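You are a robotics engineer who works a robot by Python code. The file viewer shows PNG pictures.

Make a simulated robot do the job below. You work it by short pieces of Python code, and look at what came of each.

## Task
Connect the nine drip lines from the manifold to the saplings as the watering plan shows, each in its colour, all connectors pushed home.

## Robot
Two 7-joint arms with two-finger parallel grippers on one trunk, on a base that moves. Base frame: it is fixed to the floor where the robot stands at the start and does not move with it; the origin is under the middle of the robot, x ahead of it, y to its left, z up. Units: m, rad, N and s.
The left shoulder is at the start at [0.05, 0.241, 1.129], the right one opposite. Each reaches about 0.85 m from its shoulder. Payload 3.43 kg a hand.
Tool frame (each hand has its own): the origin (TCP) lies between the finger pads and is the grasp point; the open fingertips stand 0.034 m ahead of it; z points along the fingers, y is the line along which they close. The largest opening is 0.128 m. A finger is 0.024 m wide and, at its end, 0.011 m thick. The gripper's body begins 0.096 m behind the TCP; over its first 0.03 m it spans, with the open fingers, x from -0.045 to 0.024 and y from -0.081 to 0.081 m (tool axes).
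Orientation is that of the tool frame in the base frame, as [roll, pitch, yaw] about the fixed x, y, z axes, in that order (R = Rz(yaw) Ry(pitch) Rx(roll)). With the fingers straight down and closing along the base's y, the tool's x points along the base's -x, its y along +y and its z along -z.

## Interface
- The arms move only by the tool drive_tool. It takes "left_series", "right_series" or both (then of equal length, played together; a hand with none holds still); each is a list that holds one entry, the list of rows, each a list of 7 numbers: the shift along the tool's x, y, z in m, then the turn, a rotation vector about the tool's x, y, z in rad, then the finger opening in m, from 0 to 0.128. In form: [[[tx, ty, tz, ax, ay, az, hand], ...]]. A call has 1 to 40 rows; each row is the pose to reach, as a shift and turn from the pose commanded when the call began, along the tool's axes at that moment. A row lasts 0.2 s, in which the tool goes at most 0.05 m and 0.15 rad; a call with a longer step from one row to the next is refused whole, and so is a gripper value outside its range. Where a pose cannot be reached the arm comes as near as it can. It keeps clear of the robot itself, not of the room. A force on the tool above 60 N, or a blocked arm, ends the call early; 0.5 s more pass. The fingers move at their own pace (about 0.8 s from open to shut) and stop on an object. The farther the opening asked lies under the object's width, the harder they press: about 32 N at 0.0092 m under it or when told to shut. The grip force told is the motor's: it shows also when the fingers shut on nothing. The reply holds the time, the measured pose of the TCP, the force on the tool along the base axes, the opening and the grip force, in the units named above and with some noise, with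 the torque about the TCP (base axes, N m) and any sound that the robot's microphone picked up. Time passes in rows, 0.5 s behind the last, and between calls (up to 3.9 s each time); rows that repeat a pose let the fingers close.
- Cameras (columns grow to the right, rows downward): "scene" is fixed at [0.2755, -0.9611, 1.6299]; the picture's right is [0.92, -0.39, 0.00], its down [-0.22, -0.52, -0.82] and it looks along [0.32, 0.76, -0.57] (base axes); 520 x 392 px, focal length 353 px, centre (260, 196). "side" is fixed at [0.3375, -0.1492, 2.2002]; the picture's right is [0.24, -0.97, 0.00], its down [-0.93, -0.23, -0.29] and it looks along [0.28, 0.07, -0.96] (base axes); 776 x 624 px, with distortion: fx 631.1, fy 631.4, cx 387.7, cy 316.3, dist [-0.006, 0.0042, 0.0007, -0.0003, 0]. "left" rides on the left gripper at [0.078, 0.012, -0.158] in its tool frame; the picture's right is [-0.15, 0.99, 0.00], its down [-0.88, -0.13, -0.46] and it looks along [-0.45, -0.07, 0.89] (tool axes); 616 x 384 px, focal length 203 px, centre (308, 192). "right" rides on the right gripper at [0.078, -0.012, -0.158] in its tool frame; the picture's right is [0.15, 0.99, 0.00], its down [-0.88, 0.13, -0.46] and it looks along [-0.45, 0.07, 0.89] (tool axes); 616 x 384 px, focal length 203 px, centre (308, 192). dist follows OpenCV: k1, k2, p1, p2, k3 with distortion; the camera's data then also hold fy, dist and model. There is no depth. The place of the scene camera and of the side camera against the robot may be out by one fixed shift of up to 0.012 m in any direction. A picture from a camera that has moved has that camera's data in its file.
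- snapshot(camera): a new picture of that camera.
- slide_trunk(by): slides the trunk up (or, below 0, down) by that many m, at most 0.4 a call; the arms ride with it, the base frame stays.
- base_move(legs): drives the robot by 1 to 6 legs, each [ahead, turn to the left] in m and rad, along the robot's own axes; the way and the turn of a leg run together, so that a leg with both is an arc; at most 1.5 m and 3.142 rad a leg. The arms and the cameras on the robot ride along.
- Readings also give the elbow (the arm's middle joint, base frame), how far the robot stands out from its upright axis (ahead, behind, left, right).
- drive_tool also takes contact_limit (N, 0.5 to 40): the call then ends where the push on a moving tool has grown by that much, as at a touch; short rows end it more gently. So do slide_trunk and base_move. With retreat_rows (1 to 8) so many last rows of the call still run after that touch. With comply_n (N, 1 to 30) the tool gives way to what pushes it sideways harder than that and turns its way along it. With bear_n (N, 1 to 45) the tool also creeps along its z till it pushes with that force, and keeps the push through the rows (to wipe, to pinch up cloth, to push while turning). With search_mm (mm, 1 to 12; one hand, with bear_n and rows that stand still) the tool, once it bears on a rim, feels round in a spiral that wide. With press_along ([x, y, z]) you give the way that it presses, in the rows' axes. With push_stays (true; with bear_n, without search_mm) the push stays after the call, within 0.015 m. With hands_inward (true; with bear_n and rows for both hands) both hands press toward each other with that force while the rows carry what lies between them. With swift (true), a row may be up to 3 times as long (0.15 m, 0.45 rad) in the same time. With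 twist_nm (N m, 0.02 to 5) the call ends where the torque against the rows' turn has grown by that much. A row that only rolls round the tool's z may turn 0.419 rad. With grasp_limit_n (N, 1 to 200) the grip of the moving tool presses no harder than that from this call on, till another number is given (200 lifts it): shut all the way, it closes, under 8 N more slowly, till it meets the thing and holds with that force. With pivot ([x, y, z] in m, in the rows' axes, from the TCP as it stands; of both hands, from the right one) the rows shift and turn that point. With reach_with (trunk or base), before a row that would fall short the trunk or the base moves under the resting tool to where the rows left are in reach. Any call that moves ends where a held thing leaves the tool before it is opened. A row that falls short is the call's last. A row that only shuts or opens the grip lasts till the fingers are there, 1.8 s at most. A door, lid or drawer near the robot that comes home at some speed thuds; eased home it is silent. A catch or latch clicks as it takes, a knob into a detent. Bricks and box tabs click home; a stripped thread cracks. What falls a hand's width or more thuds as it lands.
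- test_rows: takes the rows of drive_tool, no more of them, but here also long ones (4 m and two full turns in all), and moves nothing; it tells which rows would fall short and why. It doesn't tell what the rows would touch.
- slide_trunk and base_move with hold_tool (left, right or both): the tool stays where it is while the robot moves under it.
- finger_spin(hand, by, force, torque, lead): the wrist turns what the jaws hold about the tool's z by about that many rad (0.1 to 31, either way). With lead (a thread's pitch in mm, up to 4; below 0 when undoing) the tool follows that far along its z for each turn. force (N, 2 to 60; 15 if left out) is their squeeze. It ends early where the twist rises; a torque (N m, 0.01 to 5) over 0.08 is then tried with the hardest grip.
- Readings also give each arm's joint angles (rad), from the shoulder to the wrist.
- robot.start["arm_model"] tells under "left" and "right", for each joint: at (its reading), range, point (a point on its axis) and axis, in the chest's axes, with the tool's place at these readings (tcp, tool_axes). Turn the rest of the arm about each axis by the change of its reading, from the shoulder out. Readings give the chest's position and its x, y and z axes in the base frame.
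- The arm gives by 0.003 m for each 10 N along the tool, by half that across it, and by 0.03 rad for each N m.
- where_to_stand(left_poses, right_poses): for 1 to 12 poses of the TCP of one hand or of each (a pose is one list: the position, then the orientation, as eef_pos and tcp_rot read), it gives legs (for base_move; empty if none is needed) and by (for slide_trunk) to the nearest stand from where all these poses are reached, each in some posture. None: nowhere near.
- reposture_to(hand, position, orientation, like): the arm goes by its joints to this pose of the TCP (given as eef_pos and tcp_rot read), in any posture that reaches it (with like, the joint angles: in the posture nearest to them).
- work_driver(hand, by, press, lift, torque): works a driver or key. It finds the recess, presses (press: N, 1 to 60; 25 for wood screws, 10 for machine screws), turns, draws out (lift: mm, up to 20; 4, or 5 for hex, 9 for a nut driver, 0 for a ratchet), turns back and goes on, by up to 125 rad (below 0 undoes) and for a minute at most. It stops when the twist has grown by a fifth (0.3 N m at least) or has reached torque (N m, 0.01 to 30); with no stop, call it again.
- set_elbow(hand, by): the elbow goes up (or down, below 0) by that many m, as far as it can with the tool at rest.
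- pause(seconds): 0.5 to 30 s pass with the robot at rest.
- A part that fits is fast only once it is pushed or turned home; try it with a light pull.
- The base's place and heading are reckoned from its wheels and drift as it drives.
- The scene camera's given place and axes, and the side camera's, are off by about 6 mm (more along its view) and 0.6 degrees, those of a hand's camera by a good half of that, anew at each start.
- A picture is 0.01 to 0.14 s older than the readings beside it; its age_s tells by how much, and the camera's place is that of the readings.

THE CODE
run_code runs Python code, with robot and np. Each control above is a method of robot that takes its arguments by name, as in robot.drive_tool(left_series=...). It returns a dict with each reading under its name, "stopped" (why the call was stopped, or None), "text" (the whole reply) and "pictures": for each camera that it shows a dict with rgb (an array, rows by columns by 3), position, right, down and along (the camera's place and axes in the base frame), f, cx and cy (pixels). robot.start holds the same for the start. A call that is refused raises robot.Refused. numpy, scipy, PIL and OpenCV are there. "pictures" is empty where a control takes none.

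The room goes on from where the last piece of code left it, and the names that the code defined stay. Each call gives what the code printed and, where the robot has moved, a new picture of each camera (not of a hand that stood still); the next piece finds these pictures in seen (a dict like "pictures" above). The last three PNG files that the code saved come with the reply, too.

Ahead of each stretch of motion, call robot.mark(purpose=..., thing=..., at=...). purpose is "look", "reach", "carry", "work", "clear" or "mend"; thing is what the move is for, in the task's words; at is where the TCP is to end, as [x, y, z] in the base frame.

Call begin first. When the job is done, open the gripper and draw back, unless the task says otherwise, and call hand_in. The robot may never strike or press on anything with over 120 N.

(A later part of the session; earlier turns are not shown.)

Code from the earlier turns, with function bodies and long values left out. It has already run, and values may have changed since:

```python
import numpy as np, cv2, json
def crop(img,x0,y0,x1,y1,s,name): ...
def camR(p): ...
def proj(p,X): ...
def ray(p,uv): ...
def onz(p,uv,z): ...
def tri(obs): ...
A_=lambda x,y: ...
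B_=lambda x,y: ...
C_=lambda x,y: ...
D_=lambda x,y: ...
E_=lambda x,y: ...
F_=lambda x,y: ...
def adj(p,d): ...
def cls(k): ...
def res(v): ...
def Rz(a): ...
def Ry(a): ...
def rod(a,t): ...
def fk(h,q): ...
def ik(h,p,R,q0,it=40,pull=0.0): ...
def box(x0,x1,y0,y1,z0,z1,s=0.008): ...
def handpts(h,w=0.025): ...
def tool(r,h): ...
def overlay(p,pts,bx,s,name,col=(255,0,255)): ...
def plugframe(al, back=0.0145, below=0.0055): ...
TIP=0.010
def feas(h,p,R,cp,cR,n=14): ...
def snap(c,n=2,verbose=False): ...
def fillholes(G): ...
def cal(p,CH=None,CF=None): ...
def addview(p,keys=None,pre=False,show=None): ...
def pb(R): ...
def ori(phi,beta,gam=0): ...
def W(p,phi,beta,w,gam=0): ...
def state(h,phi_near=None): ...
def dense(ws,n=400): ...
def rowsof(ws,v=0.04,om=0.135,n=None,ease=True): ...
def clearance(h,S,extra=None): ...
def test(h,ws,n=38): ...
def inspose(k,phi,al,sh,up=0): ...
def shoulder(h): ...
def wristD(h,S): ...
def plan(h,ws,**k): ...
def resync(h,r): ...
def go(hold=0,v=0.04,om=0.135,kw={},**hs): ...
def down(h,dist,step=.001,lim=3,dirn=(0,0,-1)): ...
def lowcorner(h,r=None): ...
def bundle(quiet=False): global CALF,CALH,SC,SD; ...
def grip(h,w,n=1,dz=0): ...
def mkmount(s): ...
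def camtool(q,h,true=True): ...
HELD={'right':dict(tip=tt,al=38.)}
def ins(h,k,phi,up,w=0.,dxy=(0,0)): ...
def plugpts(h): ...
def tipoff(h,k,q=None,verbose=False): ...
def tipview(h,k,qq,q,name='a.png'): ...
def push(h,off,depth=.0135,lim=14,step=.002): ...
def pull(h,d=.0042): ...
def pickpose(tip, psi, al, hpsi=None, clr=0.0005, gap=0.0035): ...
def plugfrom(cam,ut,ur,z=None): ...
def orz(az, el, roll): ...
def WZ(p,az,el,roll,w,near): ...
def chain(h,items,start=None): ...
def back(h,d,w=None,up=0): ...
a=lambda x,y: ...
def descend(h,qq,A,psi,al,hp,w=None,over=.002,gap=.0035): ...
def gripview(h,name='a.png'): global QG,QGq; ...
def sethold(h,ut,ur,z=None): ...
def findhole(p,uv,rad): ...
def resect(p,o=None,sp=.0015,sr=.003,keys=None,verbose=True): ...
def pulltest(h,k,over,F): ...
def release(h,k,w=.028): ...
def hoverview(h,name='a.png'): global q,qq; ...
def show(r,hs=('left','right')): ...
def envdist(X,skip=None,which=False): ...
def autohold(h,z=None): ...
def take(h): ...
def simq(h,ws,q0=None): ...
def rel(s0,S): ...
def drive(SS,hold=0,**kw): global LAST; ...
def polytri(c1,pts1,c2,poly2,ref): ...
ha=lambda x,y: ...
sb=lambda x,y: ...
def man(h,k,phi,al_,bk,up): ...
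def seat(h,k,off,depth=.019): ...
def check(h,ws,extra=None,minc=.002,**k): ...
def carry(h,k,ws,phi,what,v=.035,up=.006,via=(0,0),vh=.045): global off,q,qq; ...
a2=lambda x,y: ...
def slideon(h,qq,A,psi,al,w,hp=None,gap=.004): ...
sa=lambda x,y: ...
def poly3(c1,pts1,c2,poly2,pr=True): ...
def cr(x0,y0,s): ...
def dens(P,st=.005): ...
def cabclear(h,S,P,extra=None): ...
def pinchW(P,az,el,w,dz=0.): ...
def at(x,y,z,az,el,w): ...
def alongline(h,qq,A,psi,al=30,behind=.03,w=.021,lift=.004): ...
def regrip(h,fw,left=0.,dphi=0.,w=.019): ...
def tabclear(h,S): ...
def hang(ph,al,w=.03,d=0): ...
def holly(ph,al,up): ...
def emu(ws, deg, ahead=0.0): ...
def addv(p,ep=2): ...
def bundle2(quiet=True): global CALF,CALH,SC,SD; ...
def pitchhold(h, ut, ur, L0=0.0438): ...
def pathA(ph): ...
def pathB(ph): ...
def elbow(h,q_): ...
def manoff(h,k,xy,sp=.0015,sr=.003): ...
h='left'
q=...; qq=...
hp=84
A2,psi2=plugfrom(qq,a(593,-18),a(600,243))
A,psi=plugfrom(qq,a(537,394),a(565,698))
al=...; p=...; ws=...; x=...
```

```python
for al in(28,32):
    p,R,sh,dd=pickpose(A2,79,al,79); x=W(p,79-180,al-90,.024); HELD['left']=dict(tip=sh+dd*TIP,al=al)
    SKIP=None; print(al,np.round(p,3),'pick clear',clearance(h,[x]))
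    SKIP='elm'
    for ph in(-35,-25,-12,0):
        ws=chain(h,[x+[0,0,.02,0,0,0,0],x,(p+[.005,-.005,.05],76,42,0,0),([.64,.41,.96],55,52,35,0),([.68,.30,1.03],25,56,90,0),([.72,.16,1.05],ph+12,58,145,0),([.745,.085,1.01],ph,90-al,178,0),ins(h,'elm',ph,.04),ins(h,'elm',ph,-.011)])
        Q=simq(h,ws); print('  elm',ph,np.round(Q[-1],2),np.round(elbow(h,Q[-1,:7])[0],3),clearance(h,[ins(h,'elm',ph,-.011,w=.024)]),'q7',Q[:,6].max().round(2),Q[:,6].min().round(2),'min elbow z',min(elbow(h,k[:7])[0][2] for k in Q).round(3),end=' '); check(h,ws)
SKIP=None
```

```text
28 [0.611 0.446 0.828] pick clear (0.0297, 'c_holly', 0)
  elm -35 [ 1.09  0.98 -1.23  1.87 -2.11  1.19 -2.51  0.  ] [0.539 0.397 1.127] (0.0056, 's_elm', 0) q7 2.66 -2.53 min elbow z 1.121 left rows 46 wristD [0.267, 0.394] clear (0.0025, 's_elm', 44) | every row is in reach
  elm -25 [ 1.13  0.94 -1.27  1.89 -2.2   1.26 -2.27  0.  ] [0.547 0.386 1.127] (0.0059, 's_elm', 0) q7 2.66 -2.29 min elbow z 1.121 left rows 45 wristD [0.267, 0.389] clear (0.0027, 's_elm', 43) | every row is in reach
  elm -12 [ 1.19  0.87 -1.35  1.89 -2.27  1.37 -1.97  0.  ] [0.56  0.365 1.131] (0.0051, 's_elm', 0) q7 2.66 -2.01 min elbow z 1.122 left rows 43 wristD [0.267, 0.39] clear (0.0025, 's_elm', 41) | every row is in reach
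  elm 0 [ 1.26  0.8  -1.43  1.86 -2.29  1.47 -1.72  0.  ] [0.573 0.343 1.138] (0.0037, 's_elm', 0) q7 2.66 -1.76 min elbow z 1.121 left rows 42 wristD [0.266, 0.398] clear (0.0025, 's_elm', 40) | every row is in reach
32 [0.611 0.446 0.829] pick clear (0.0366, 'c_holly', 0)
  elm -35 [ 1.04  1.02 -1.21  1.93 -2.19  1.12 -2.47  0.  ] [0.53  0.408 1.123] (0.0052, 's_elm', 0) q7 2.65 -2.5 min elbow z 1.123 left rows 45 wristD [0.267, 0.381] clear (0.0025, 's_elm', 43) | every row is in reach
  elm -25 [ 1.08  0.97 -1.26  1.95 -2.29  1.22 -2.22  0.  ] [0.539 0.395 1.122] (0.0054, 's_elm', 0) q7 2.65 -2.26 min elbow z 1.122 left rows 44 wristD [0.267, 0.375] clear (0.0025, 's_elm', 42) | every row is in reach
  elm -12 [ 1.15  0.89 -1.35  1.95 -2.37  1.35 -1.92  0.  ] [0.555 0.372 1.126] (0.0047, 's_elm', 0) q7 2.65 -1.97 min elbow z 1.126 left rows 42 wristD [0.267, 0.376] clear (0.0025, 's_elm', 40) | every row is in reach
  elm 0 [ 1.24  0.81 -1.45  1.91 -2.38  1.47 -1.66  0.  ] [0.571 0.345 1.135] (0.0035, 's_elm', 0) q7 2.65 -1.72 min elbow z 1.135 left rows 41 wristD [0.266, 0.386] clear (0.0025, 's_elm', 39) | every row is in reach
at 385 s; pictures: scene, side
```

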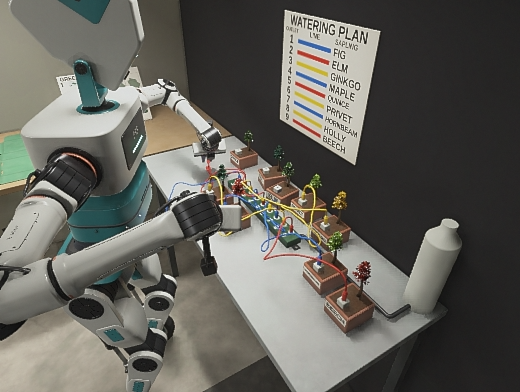

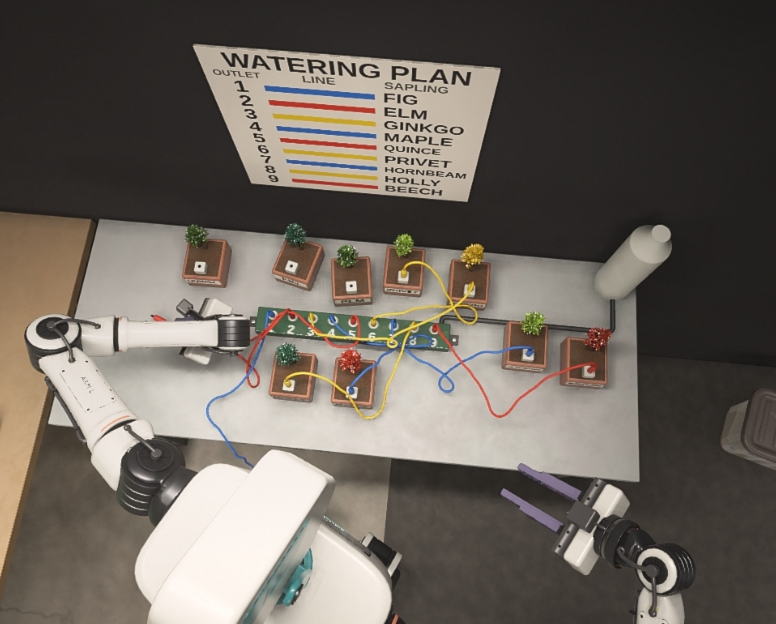

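```python
al=31; hp=79
p,R,sh,dd=pickpose(A2,hp,al,hp,gap=.0045); x=W(p,hp-180,al-90,.024)
ws=chain(h,[x+[-.004,-.015,.034,0,4,0,0],x+[0,0,.016,0,0,0,0]])
if check(h,ws):
    robot.mark(purpose='reach',thing='free connector of red line from outlet 2',at=p.tolist())
    r=go(left=ws,v=.03); hoverview(h)
```

```text
left rows 5 wristD [0.326, 0.368] clear (0.0314, 'c_holly', 2) | every row is in reach
t 387.0 left [0.6109 0.4442 0.8488] [-101.2  -59.3   -0.2] F [-0.2, 0.7, 0.4] w 0.0238 q [0.79, 1.29, -1.54, 1.99, -2.63, 1.93, 2.63]
holes ['quince']
at 387 s; pictures: scene, left, side, a.png
```

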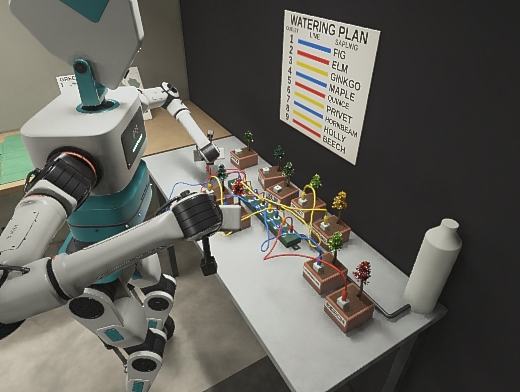

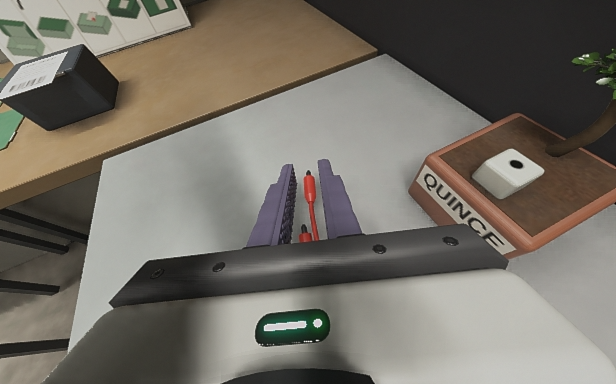

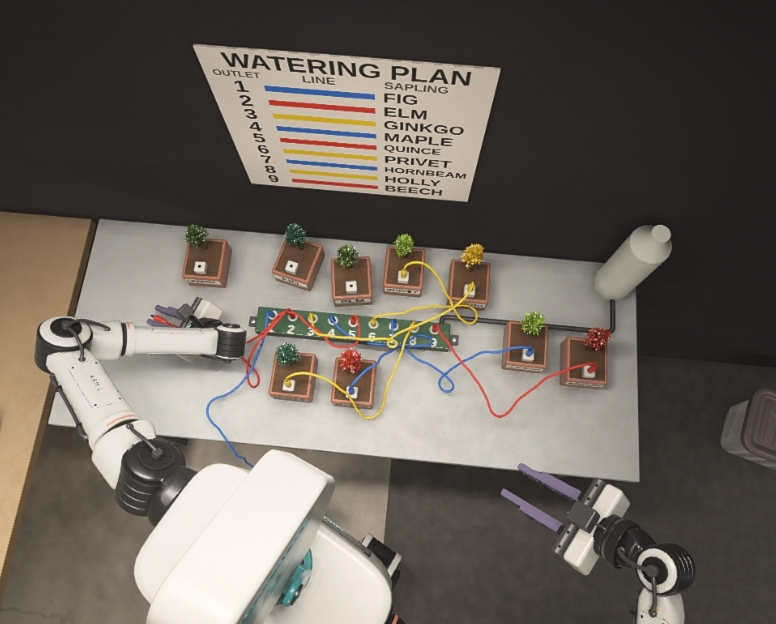

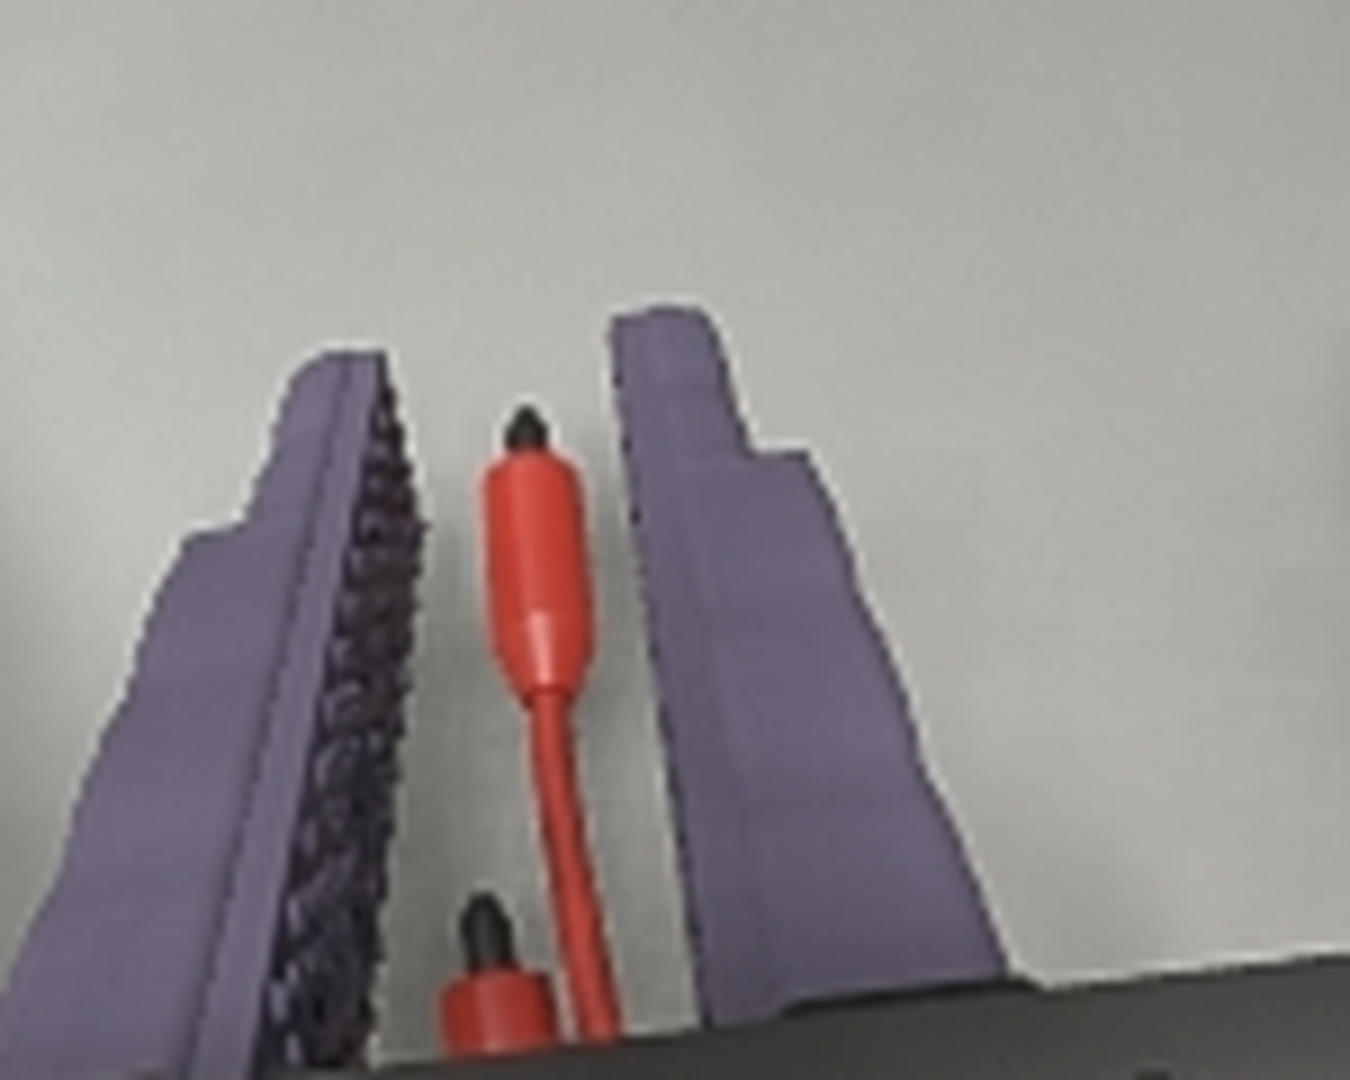

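```python
A2,psi2=plugfrom(qq,a(524,404),a(549,703))
n_=np.array([-np.sin(np.radians(psi2)),np.cos(np.radians(psi2)),0])
r=descend(h,qq,A2+n_*.0012,psi2,al,79,gap=.0042)
if r is not None: print(take(h))
```

```text
plug [0.621  0.4944 0.8076] 78.4 len 0.0455
target [0.6101 0.4461 0.8288] shift [ -0.6   2.2 -19.5] clear (0.0343, 'c_holly', 0)
t 389.3 left [0.6106 0.4467 0.8278] [-101.1  -59.3   -0.1] F [1.1, -0.2, 0.5] w 0.0238 q [0.75, 1.26, -1.56, 1.93, -2.65, 1.89, 2.65]
  STOP stopped in row 8 (left hand): the force on the tool changed by as much as was asked; the c
t 390.1 left [0.6106 0.4467 0.8278] [-101.1  -59.3   -0.1] F [0.03, 0.03, 0.18] w 0.0116 q [0.75, 1.26, -1.56, 1.93, -2.65, 1.89, 2.65]
C1 [0.613  0.4686 0.8002] [-101.2  -59.2   -0.2] ['quince']
tip [0.0075 0.0007 0.0523] planned [0.0078 0.     0.0531] al 30.8 gap 0.0034
True
at 390 s; pictures: scene, left, side, g.png
```

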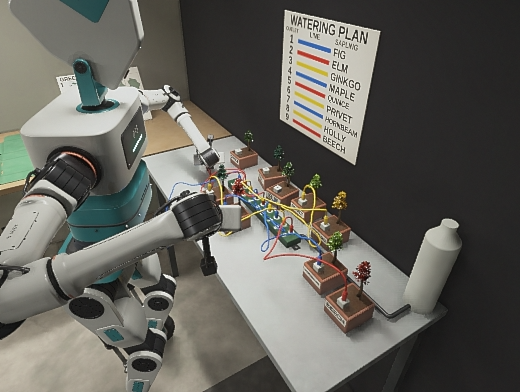

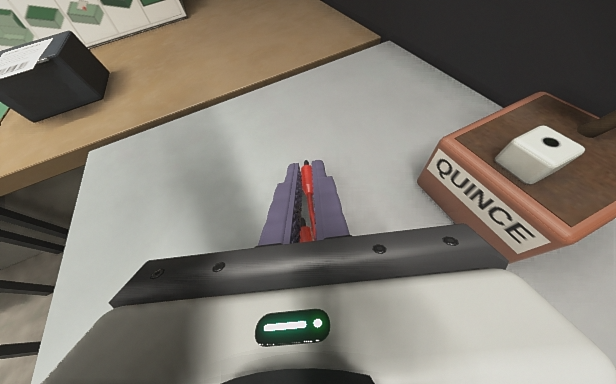

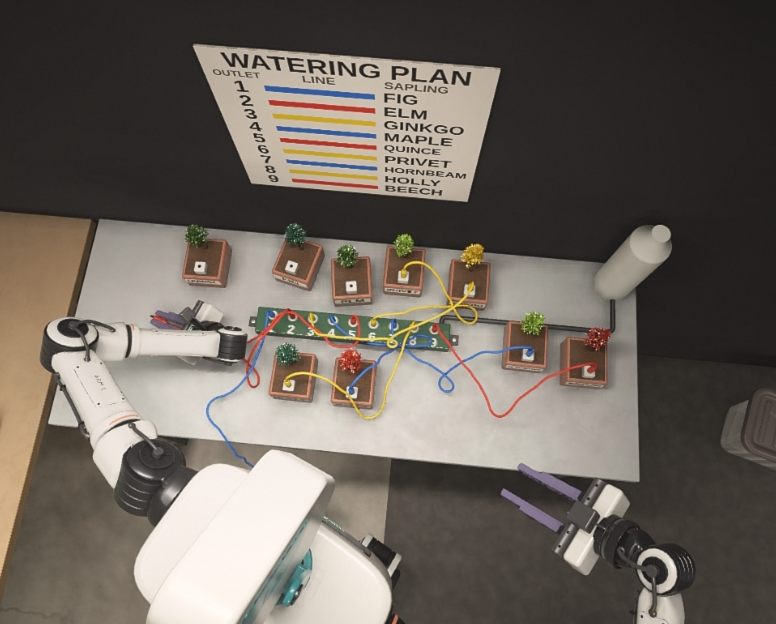

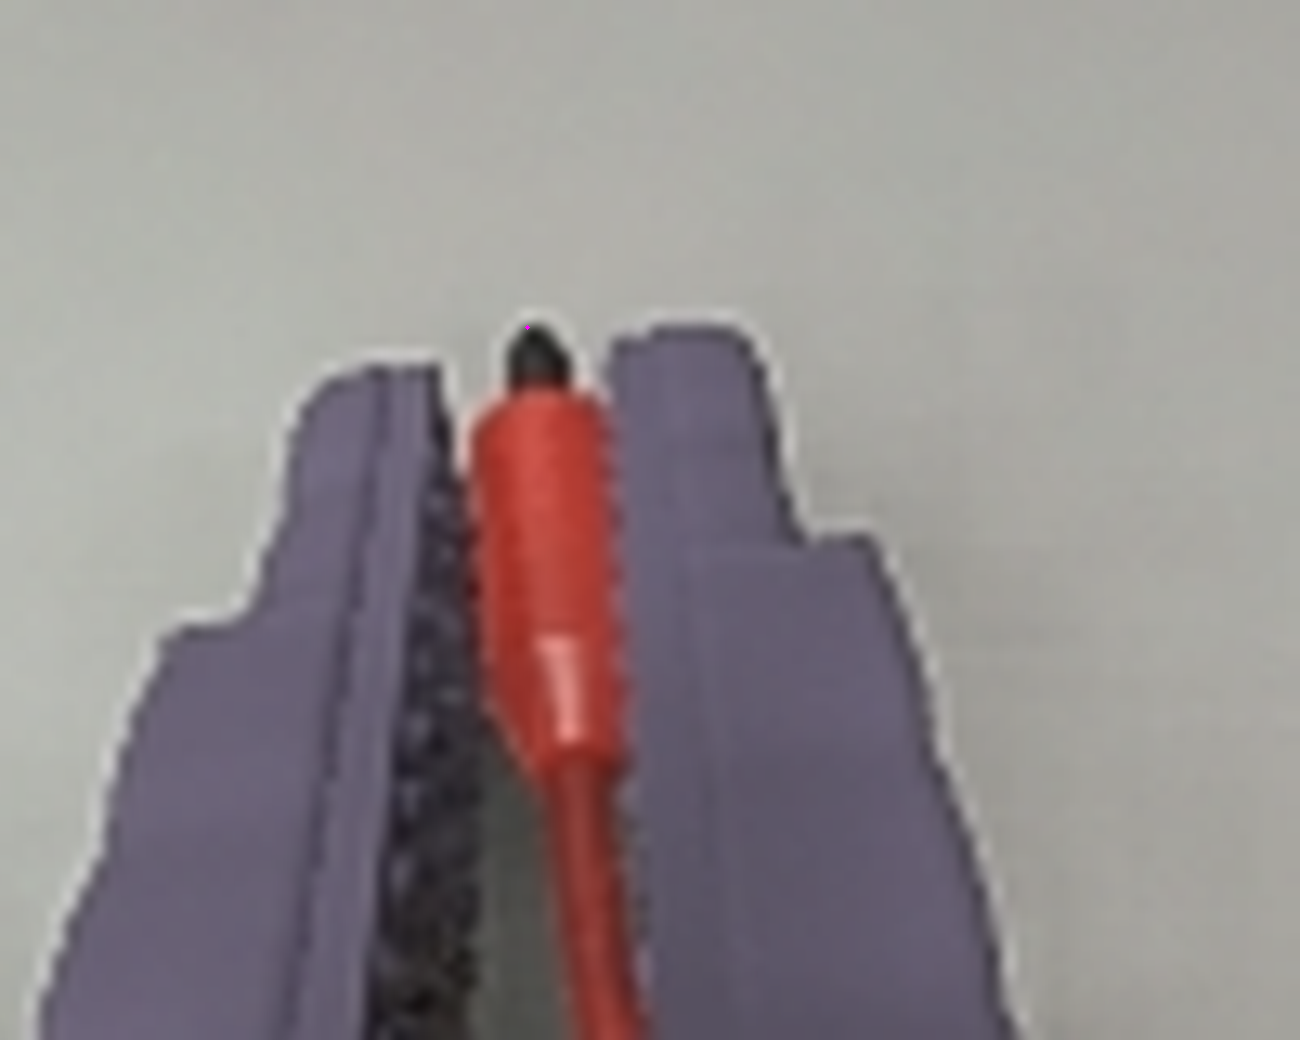

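```python
s0=state(h); ph=-28
wsA=chain(h,[(s0[:3]+[.005,-.003,.05],76,42,0,0),([.64,.42,.96],55,52,35,0),([.675,.32,1.03],28,56,85,0)])
wsB=chain(h,[([.72,.17,1.05],ph+12,58,145,0),([.745,.085,1.01],ph,90-al,178,0),ins(h,'elm',ph,.04),ins(h,'elm',ph,.007)],wsA[-1])
SKIP='elm'
if check(h,wsA+wsB,extra=None) and check(h,wsA):
    robot.mark(purpose='carry',thing='red line from outlet 2 to ELM',at=ins(h,'elm',ph,-.01)[:3].tolist())
    r=go(left=wsA)
    s=snap('side',3); crop(s['rgb'],130,230,380,430,6,'s1.png')
    s2=snap('scene',3); crop(s2['rgb'],170,100,310,225,9,'s2.png')
```

```text
left rows 41 wristD [0.268, 0.379] clear (0.0088, 'c_elm', 38) | every row is in reach
left rows 21 wristD [0.267, 0.368] clear (0.0651, 'c_holly', 0) | every row is in reach
t 394.7 left [0.675  0.3196 1.0302] [122.2  -2.7 -33.8] F [-0.6, 0.2, -0.4] w 0.0117 q [1.04, 1.64, -0.98, 2.37, -2.1, 1.59, 0.09]
at 396 s; pictures: scene, left, side, s1.png, s2.png
```

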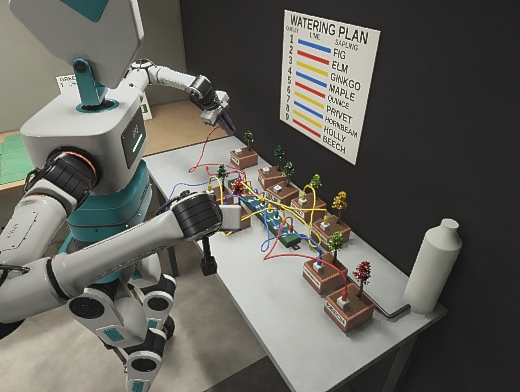

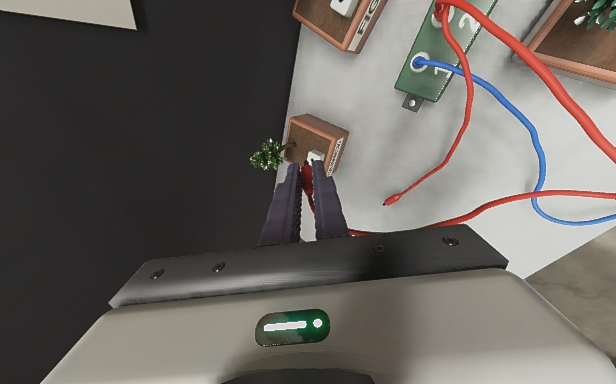

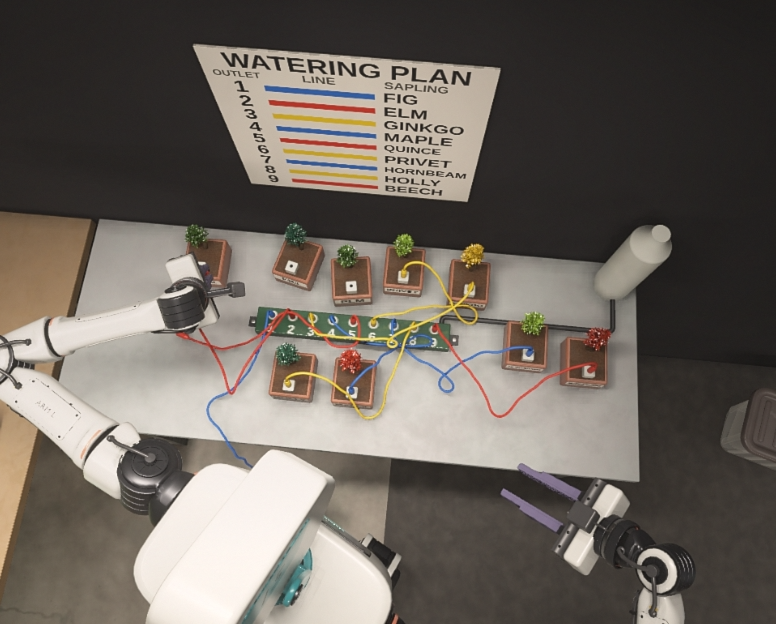

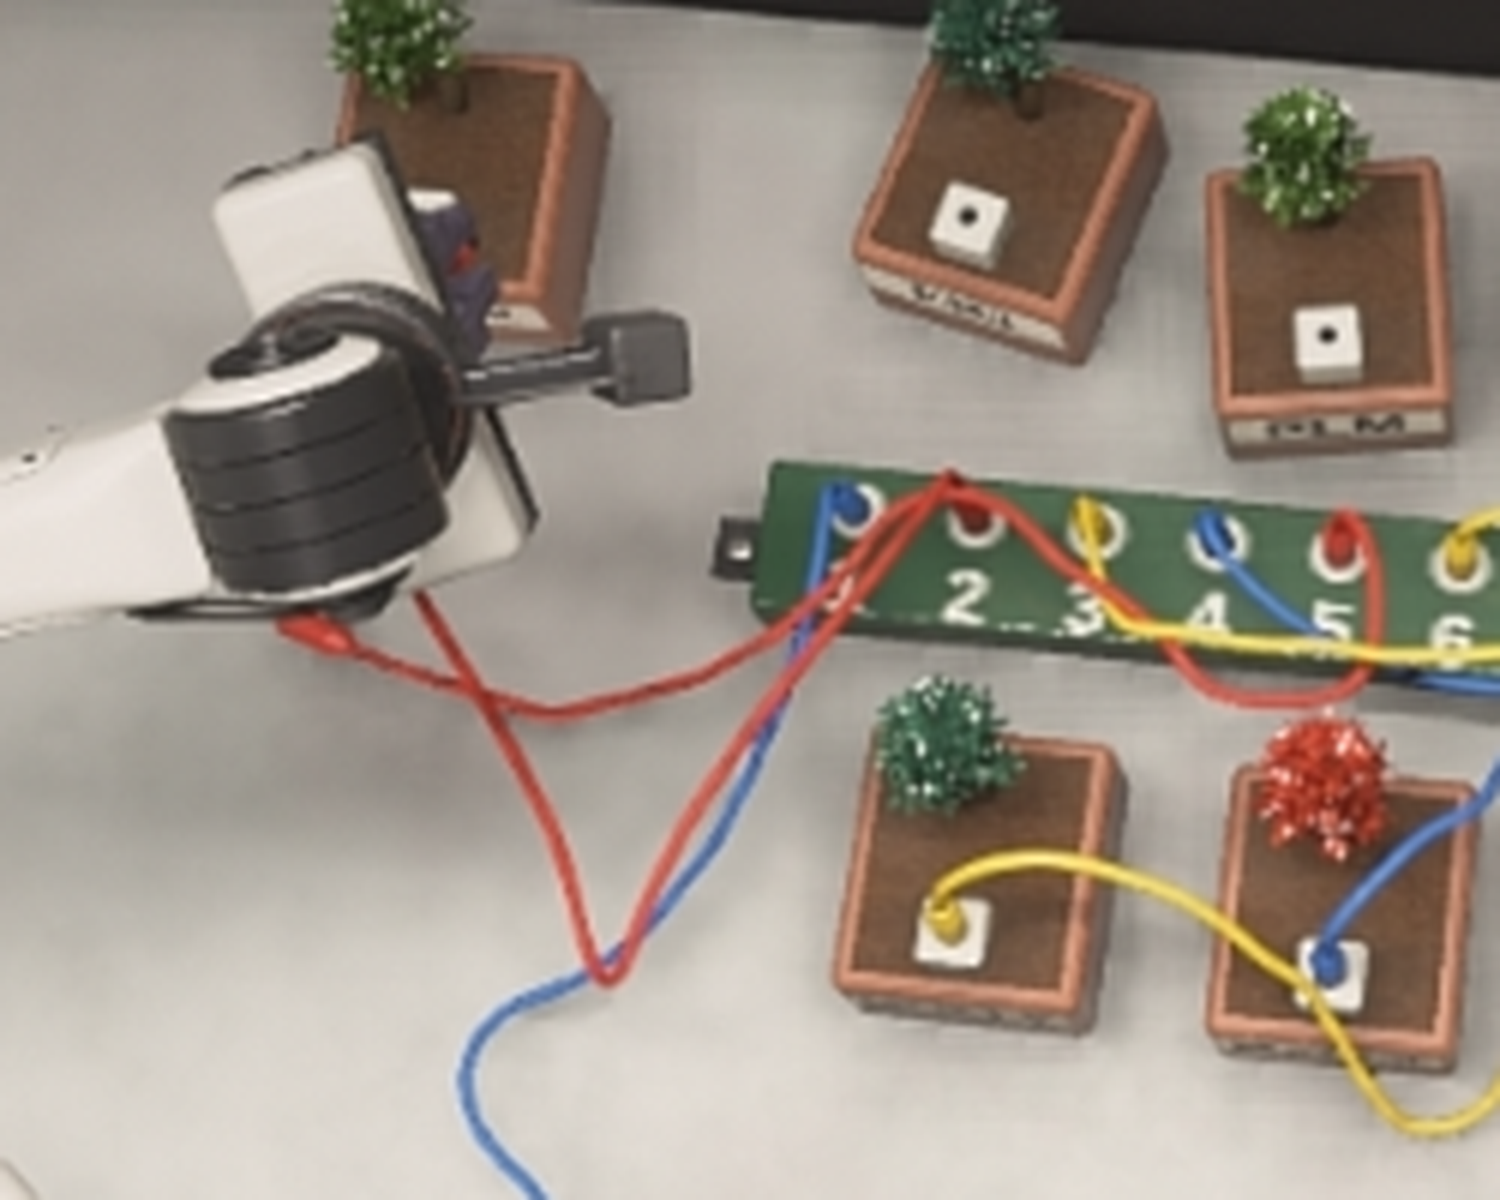

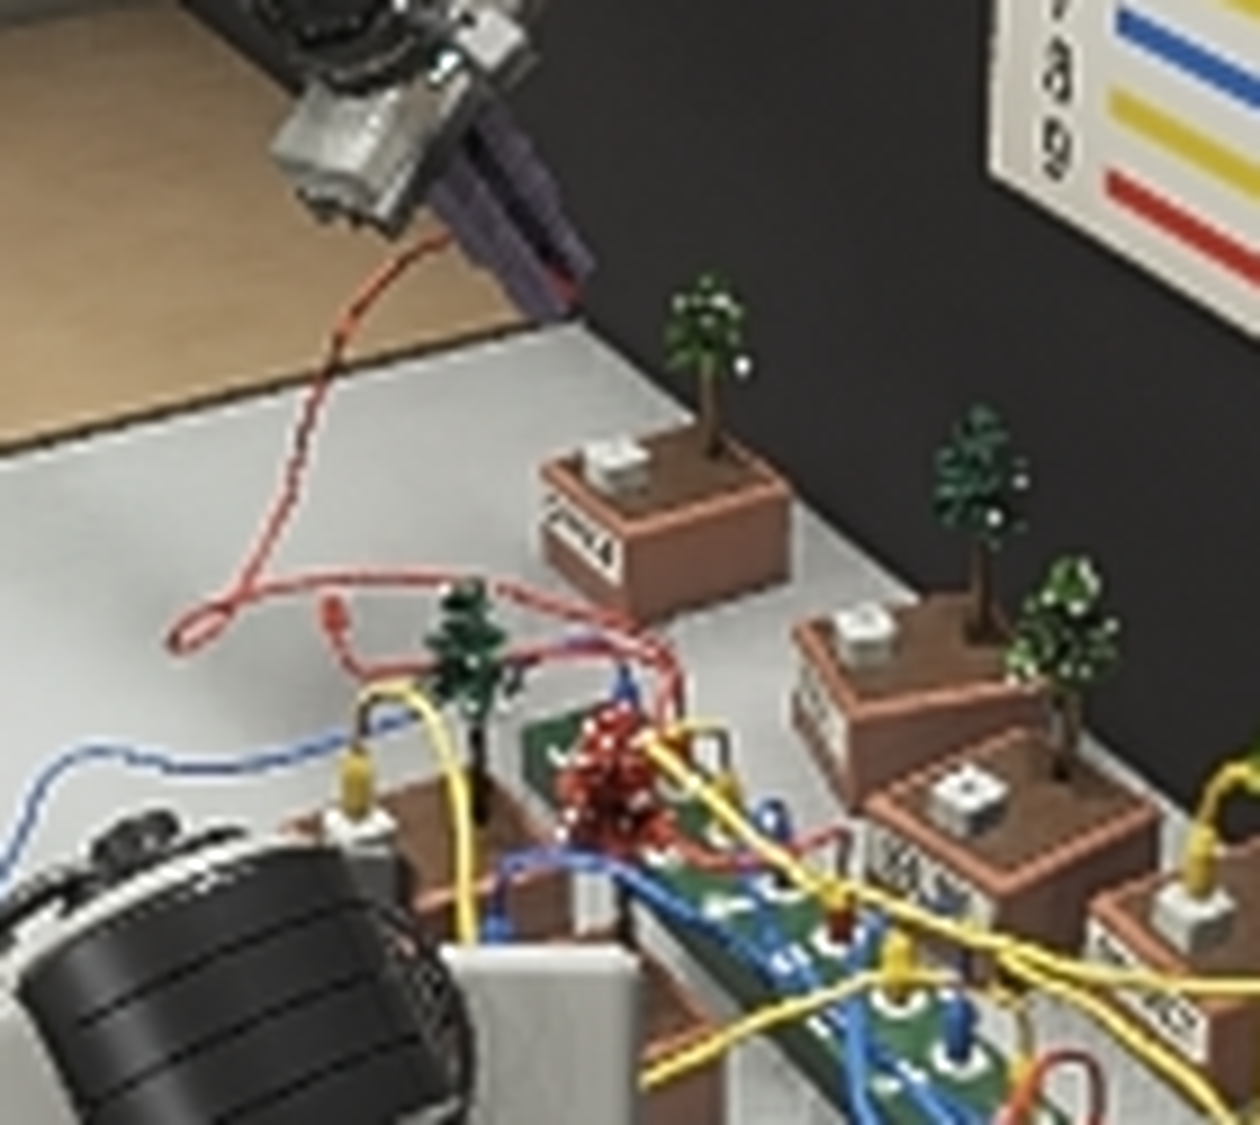

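```python
wsB=chain(h,wsB)
if check(h,wsB,extra=plugpts(h)):
    r=go(left=wsB,v=.033); off,qq,q=tipoff(h,'elm'); tipview(h,'elm',qq,q)
    s=snap('side',3); crop(s['rgb'],130,210,420,430,5,'s1.png')
    s2=snap('scene',3); crop(s2['rgb'],170,100,320,225,9,'s2.png')
```

```text
left rows 23 wristD [0.267, 0.378] clear (0.007, 's_elm', 21) | every row is in reach
t 400.9 left [0.7575 0.058  0.9381] [-27.9  30.9   0. ] F [0.1, -0.7, -0.1] w 0.0116 q [1.04, 0.96, -1.15, 1.94, -2.23, 1.27, -2.34]
tip - hole [ 0.5 -2.4  9.5] holes seen ['fig'] lean [-28.1  31.    0.1]
at 401 s; pictures: scene, left, side, a.png, s1.png, s2.png
```

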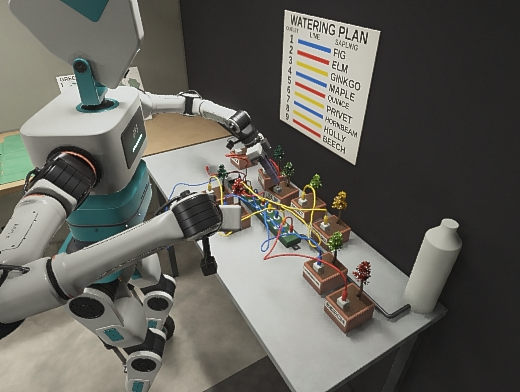

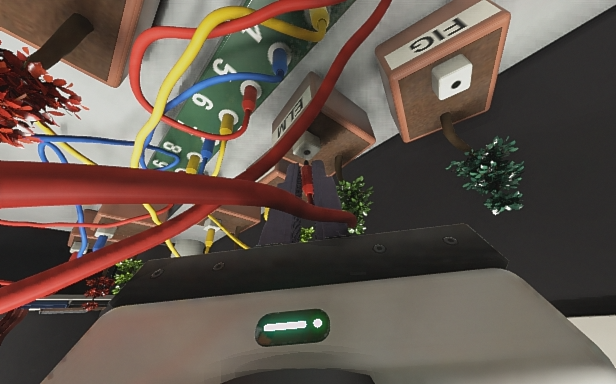

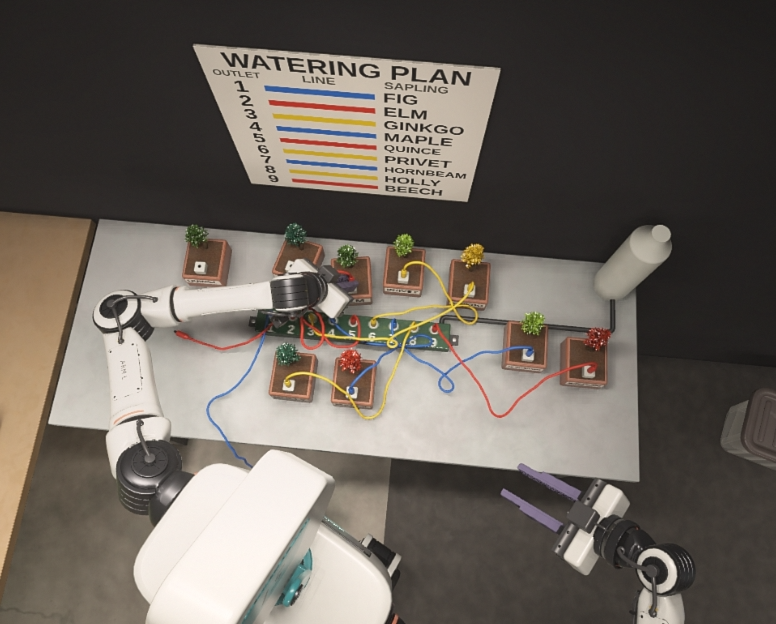

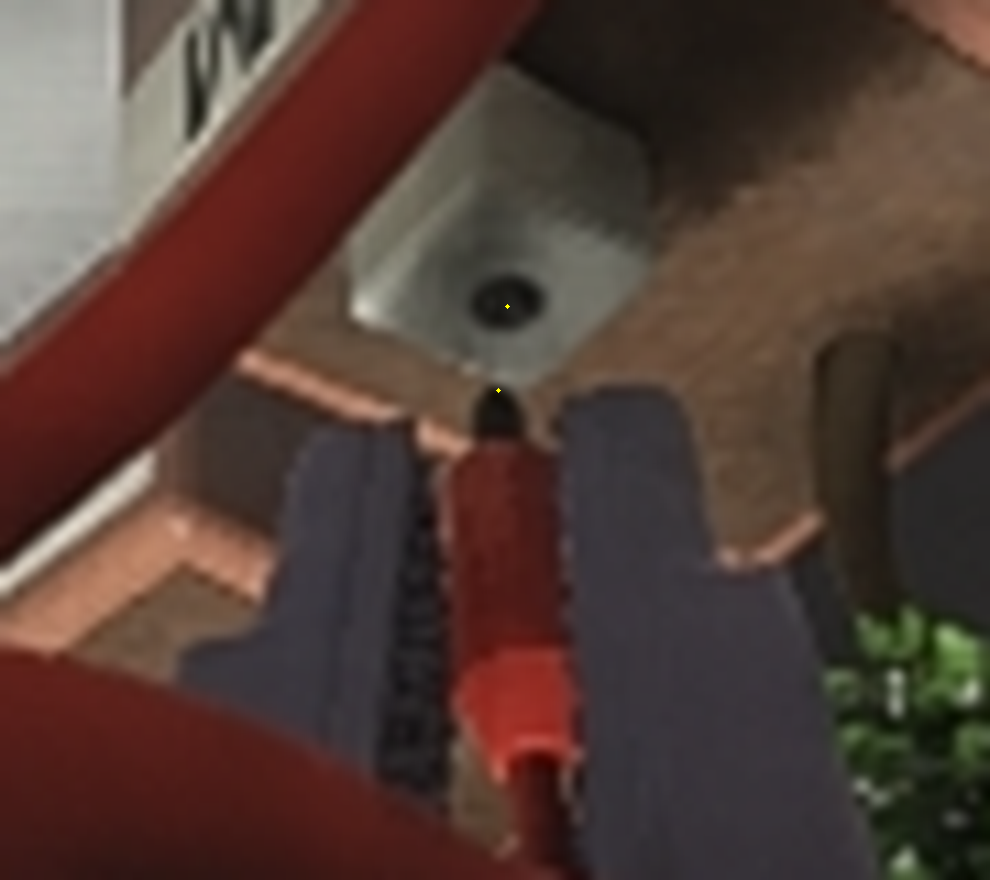

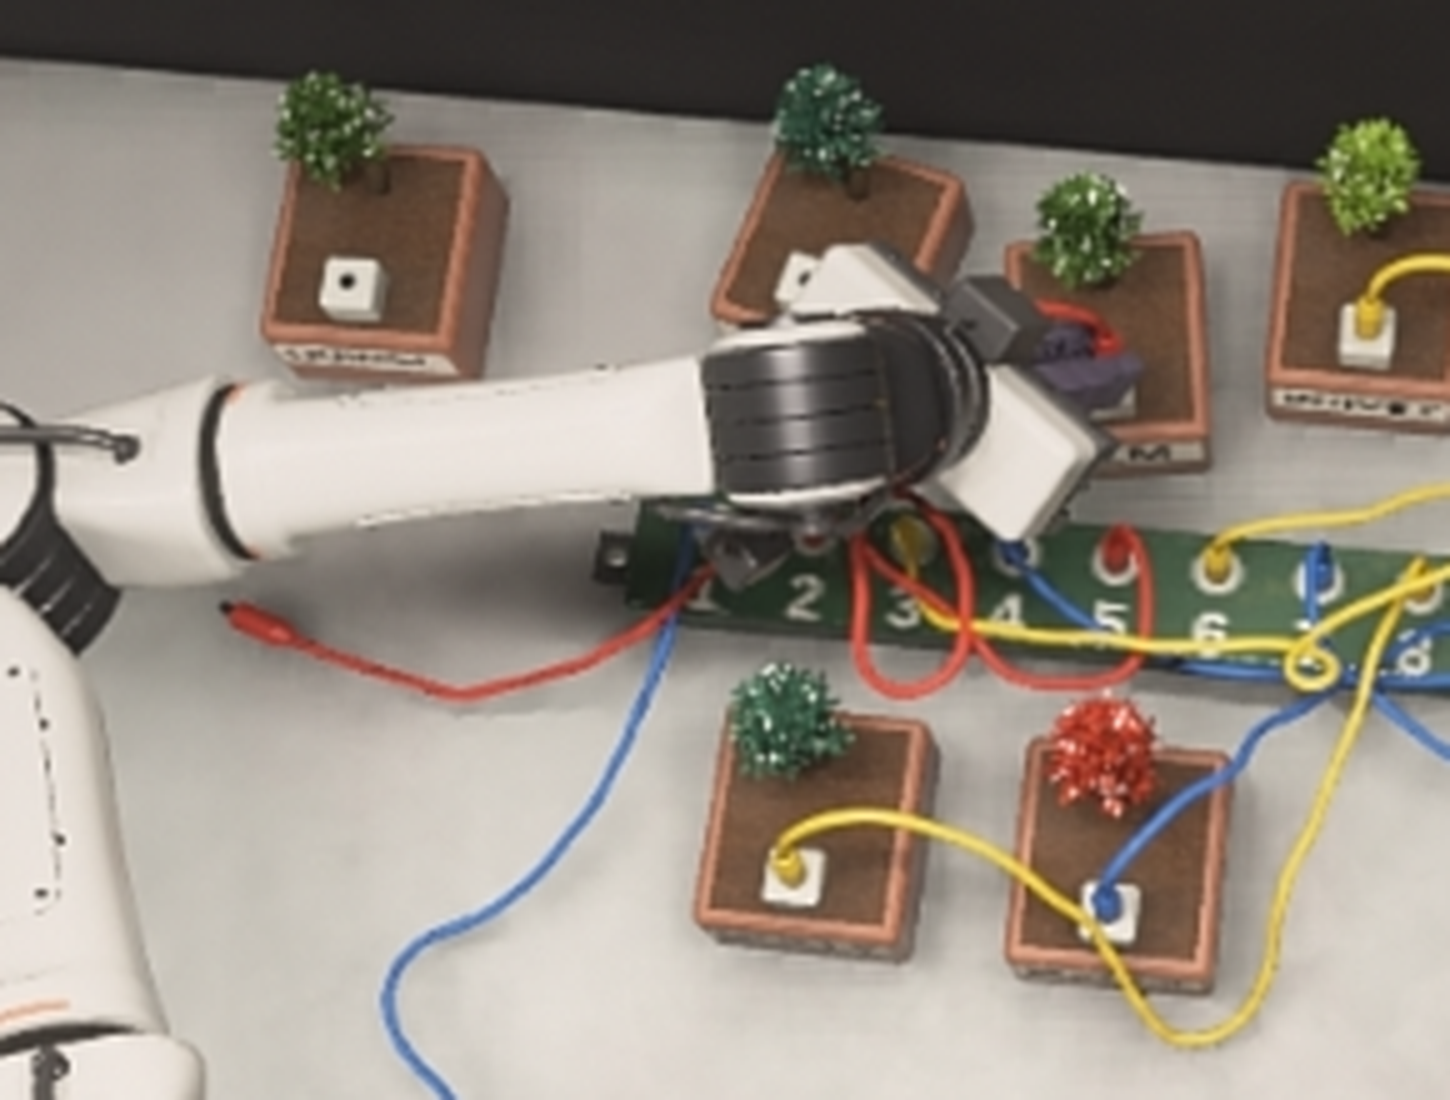

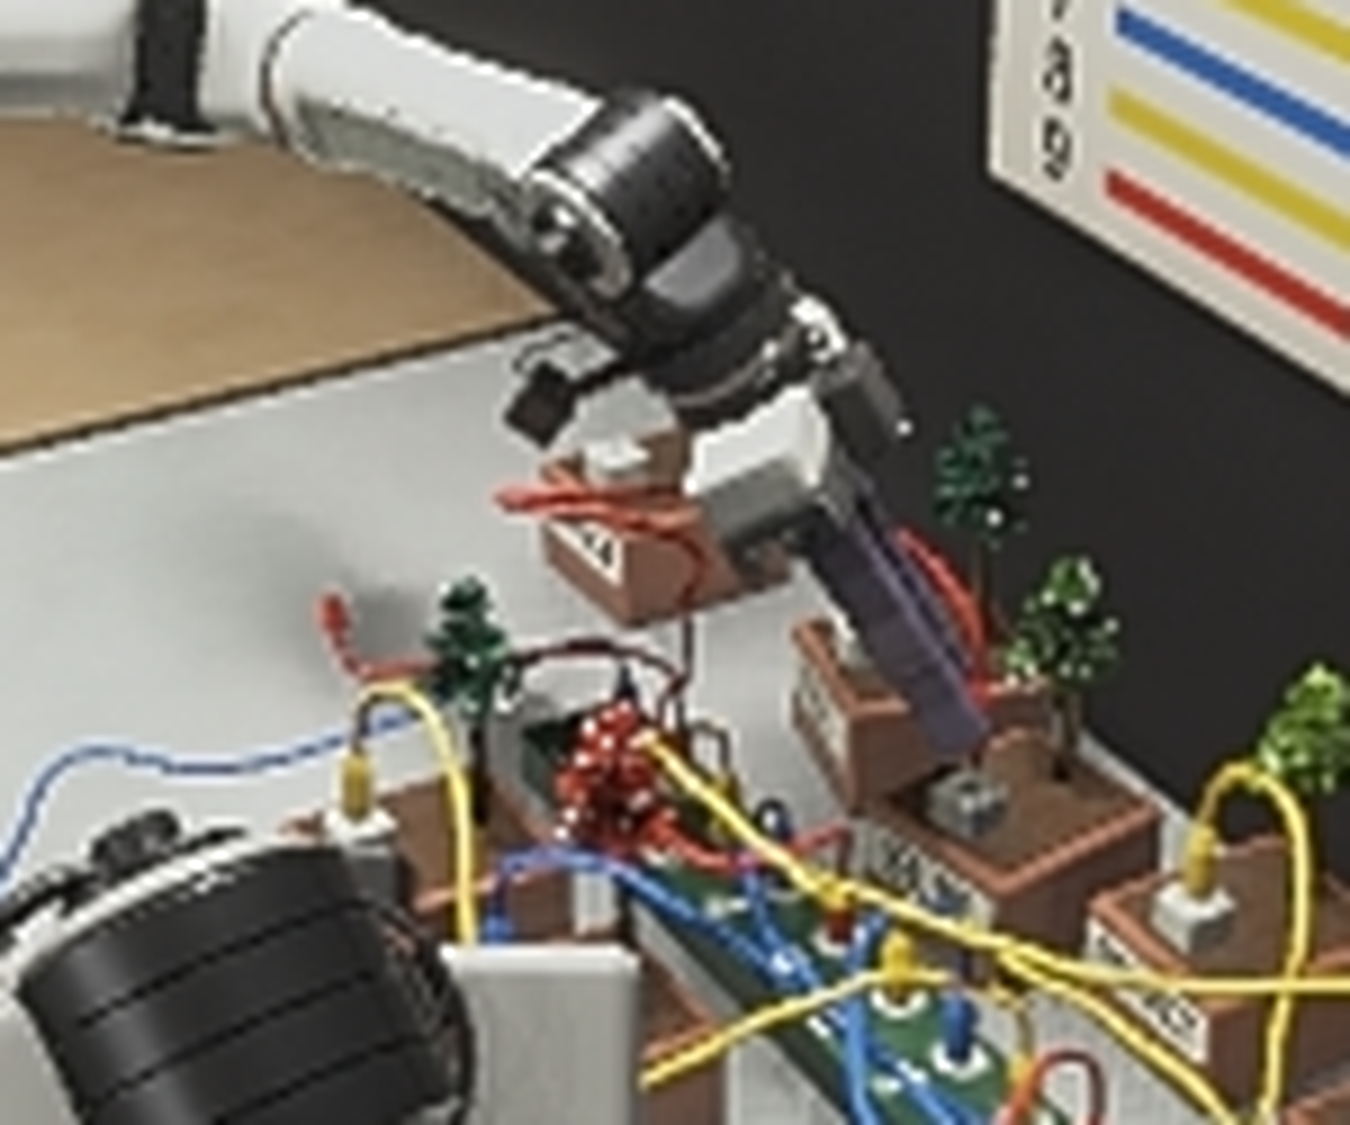

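```python
off=manoff(h,'elm',(507,302))
ok=seat(h,'elm',off)
```

```text
left before {'elm': (0.4, -0.7)} 
 d [ 0.0001 -0.0006  0.0004 -0.0005 -0.0003 -0.0003] rms after 0.02
[ 0.4297 -2.3508  9.9307]
t 403.9 left [0.7565 0.0613 0.917 ] [-27.9  31.7   0.1] F [-1.5, 1.5, 13.9] w 0.0116 q [0.99, 0.97, -1.16, 1.94, -2.29, 1.21, -2.32]
   {'heard': 'snap'}
tip - hole [  0.5   0.9 -12.4] holes seen ['fig'] lean [-28.   31.7   0.2]
t 404.8 left [0.7568 0.0612 0.9173] [-27.9  31.2   0. ] F [1.92, -0.93, 2.25] w 0.0116 q [1.0, 0.97, -1.16, 1.93, -2.28, 1.22, -2.33]
tip - hole [  0.3   0.9 -12.1] holes seen ['fig'] lean [-27.9  31.2   0.1]
t 405.7 left [0.7569 0.0612 0.9173] [-27.9  31.1   0. ] F [2.21, -1.5, 0.88] w 0.0116 q [1.0, 0.97, -1.16, 1.93, -2.27, 1.22, -2.33]
tip - hole [  0.3   0.9 -12.1] holes seen ['fig'] lean [-28.   31.2   0.1]
heard snap holds False
at 406 s; pictures: scene, left, side, a.png
```

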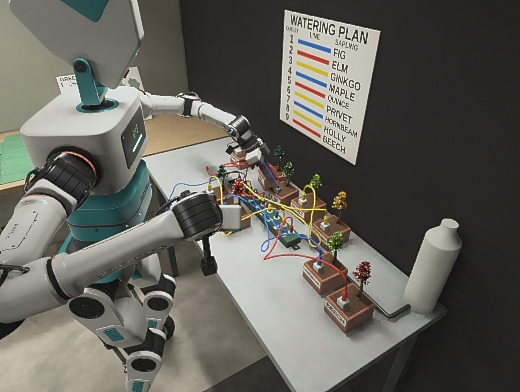

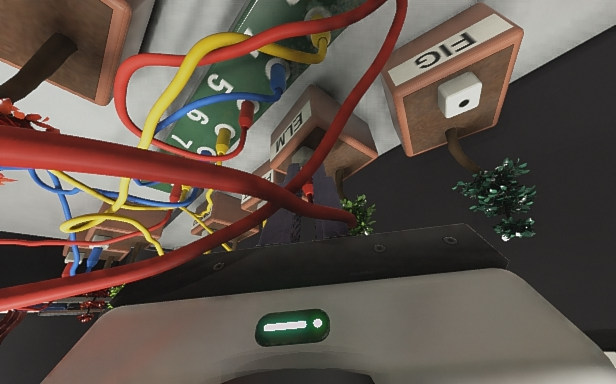

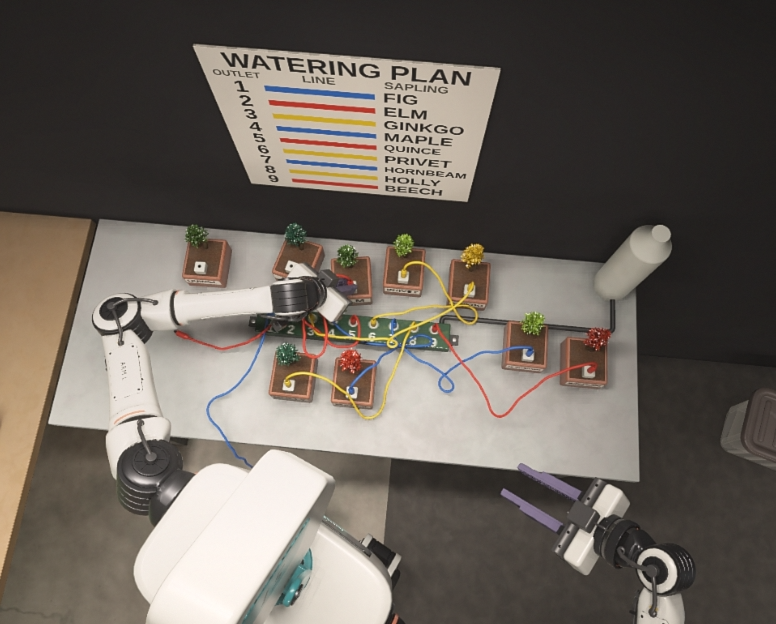

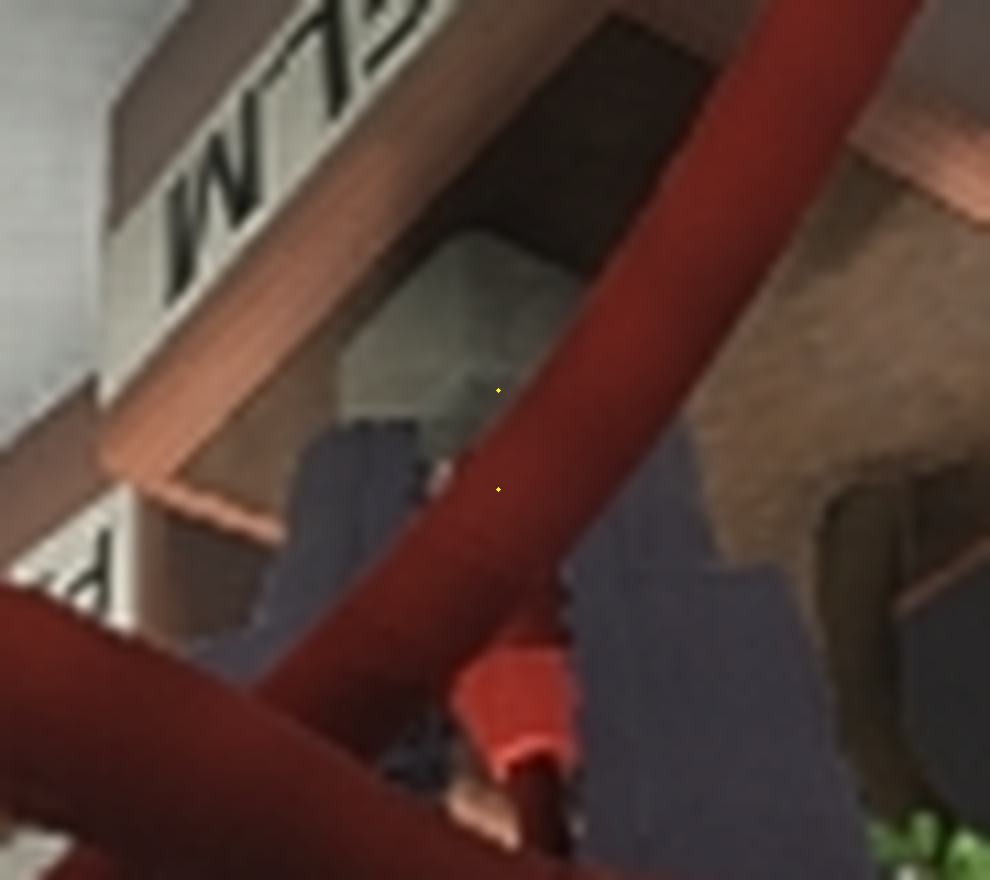

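```python
r=pull(h,.003); o3,qq,q=tipoff(h,'elm')
```

```text
t 406.6 left [0.7551 0.0624 0.917 ] [-27.8  30.6  -0.1] F [0.83, -0.37, -4.68] w 0.0116 q [1.01, 0.97, -1.16, 1.93, -2.26, 1.23, -2.33]
tip - hole [ -1.4   1.7 -11.7] holes seen ['fig'] lean [-28.   30.6   0. ]
at 407 s; pictures: scene, side
```

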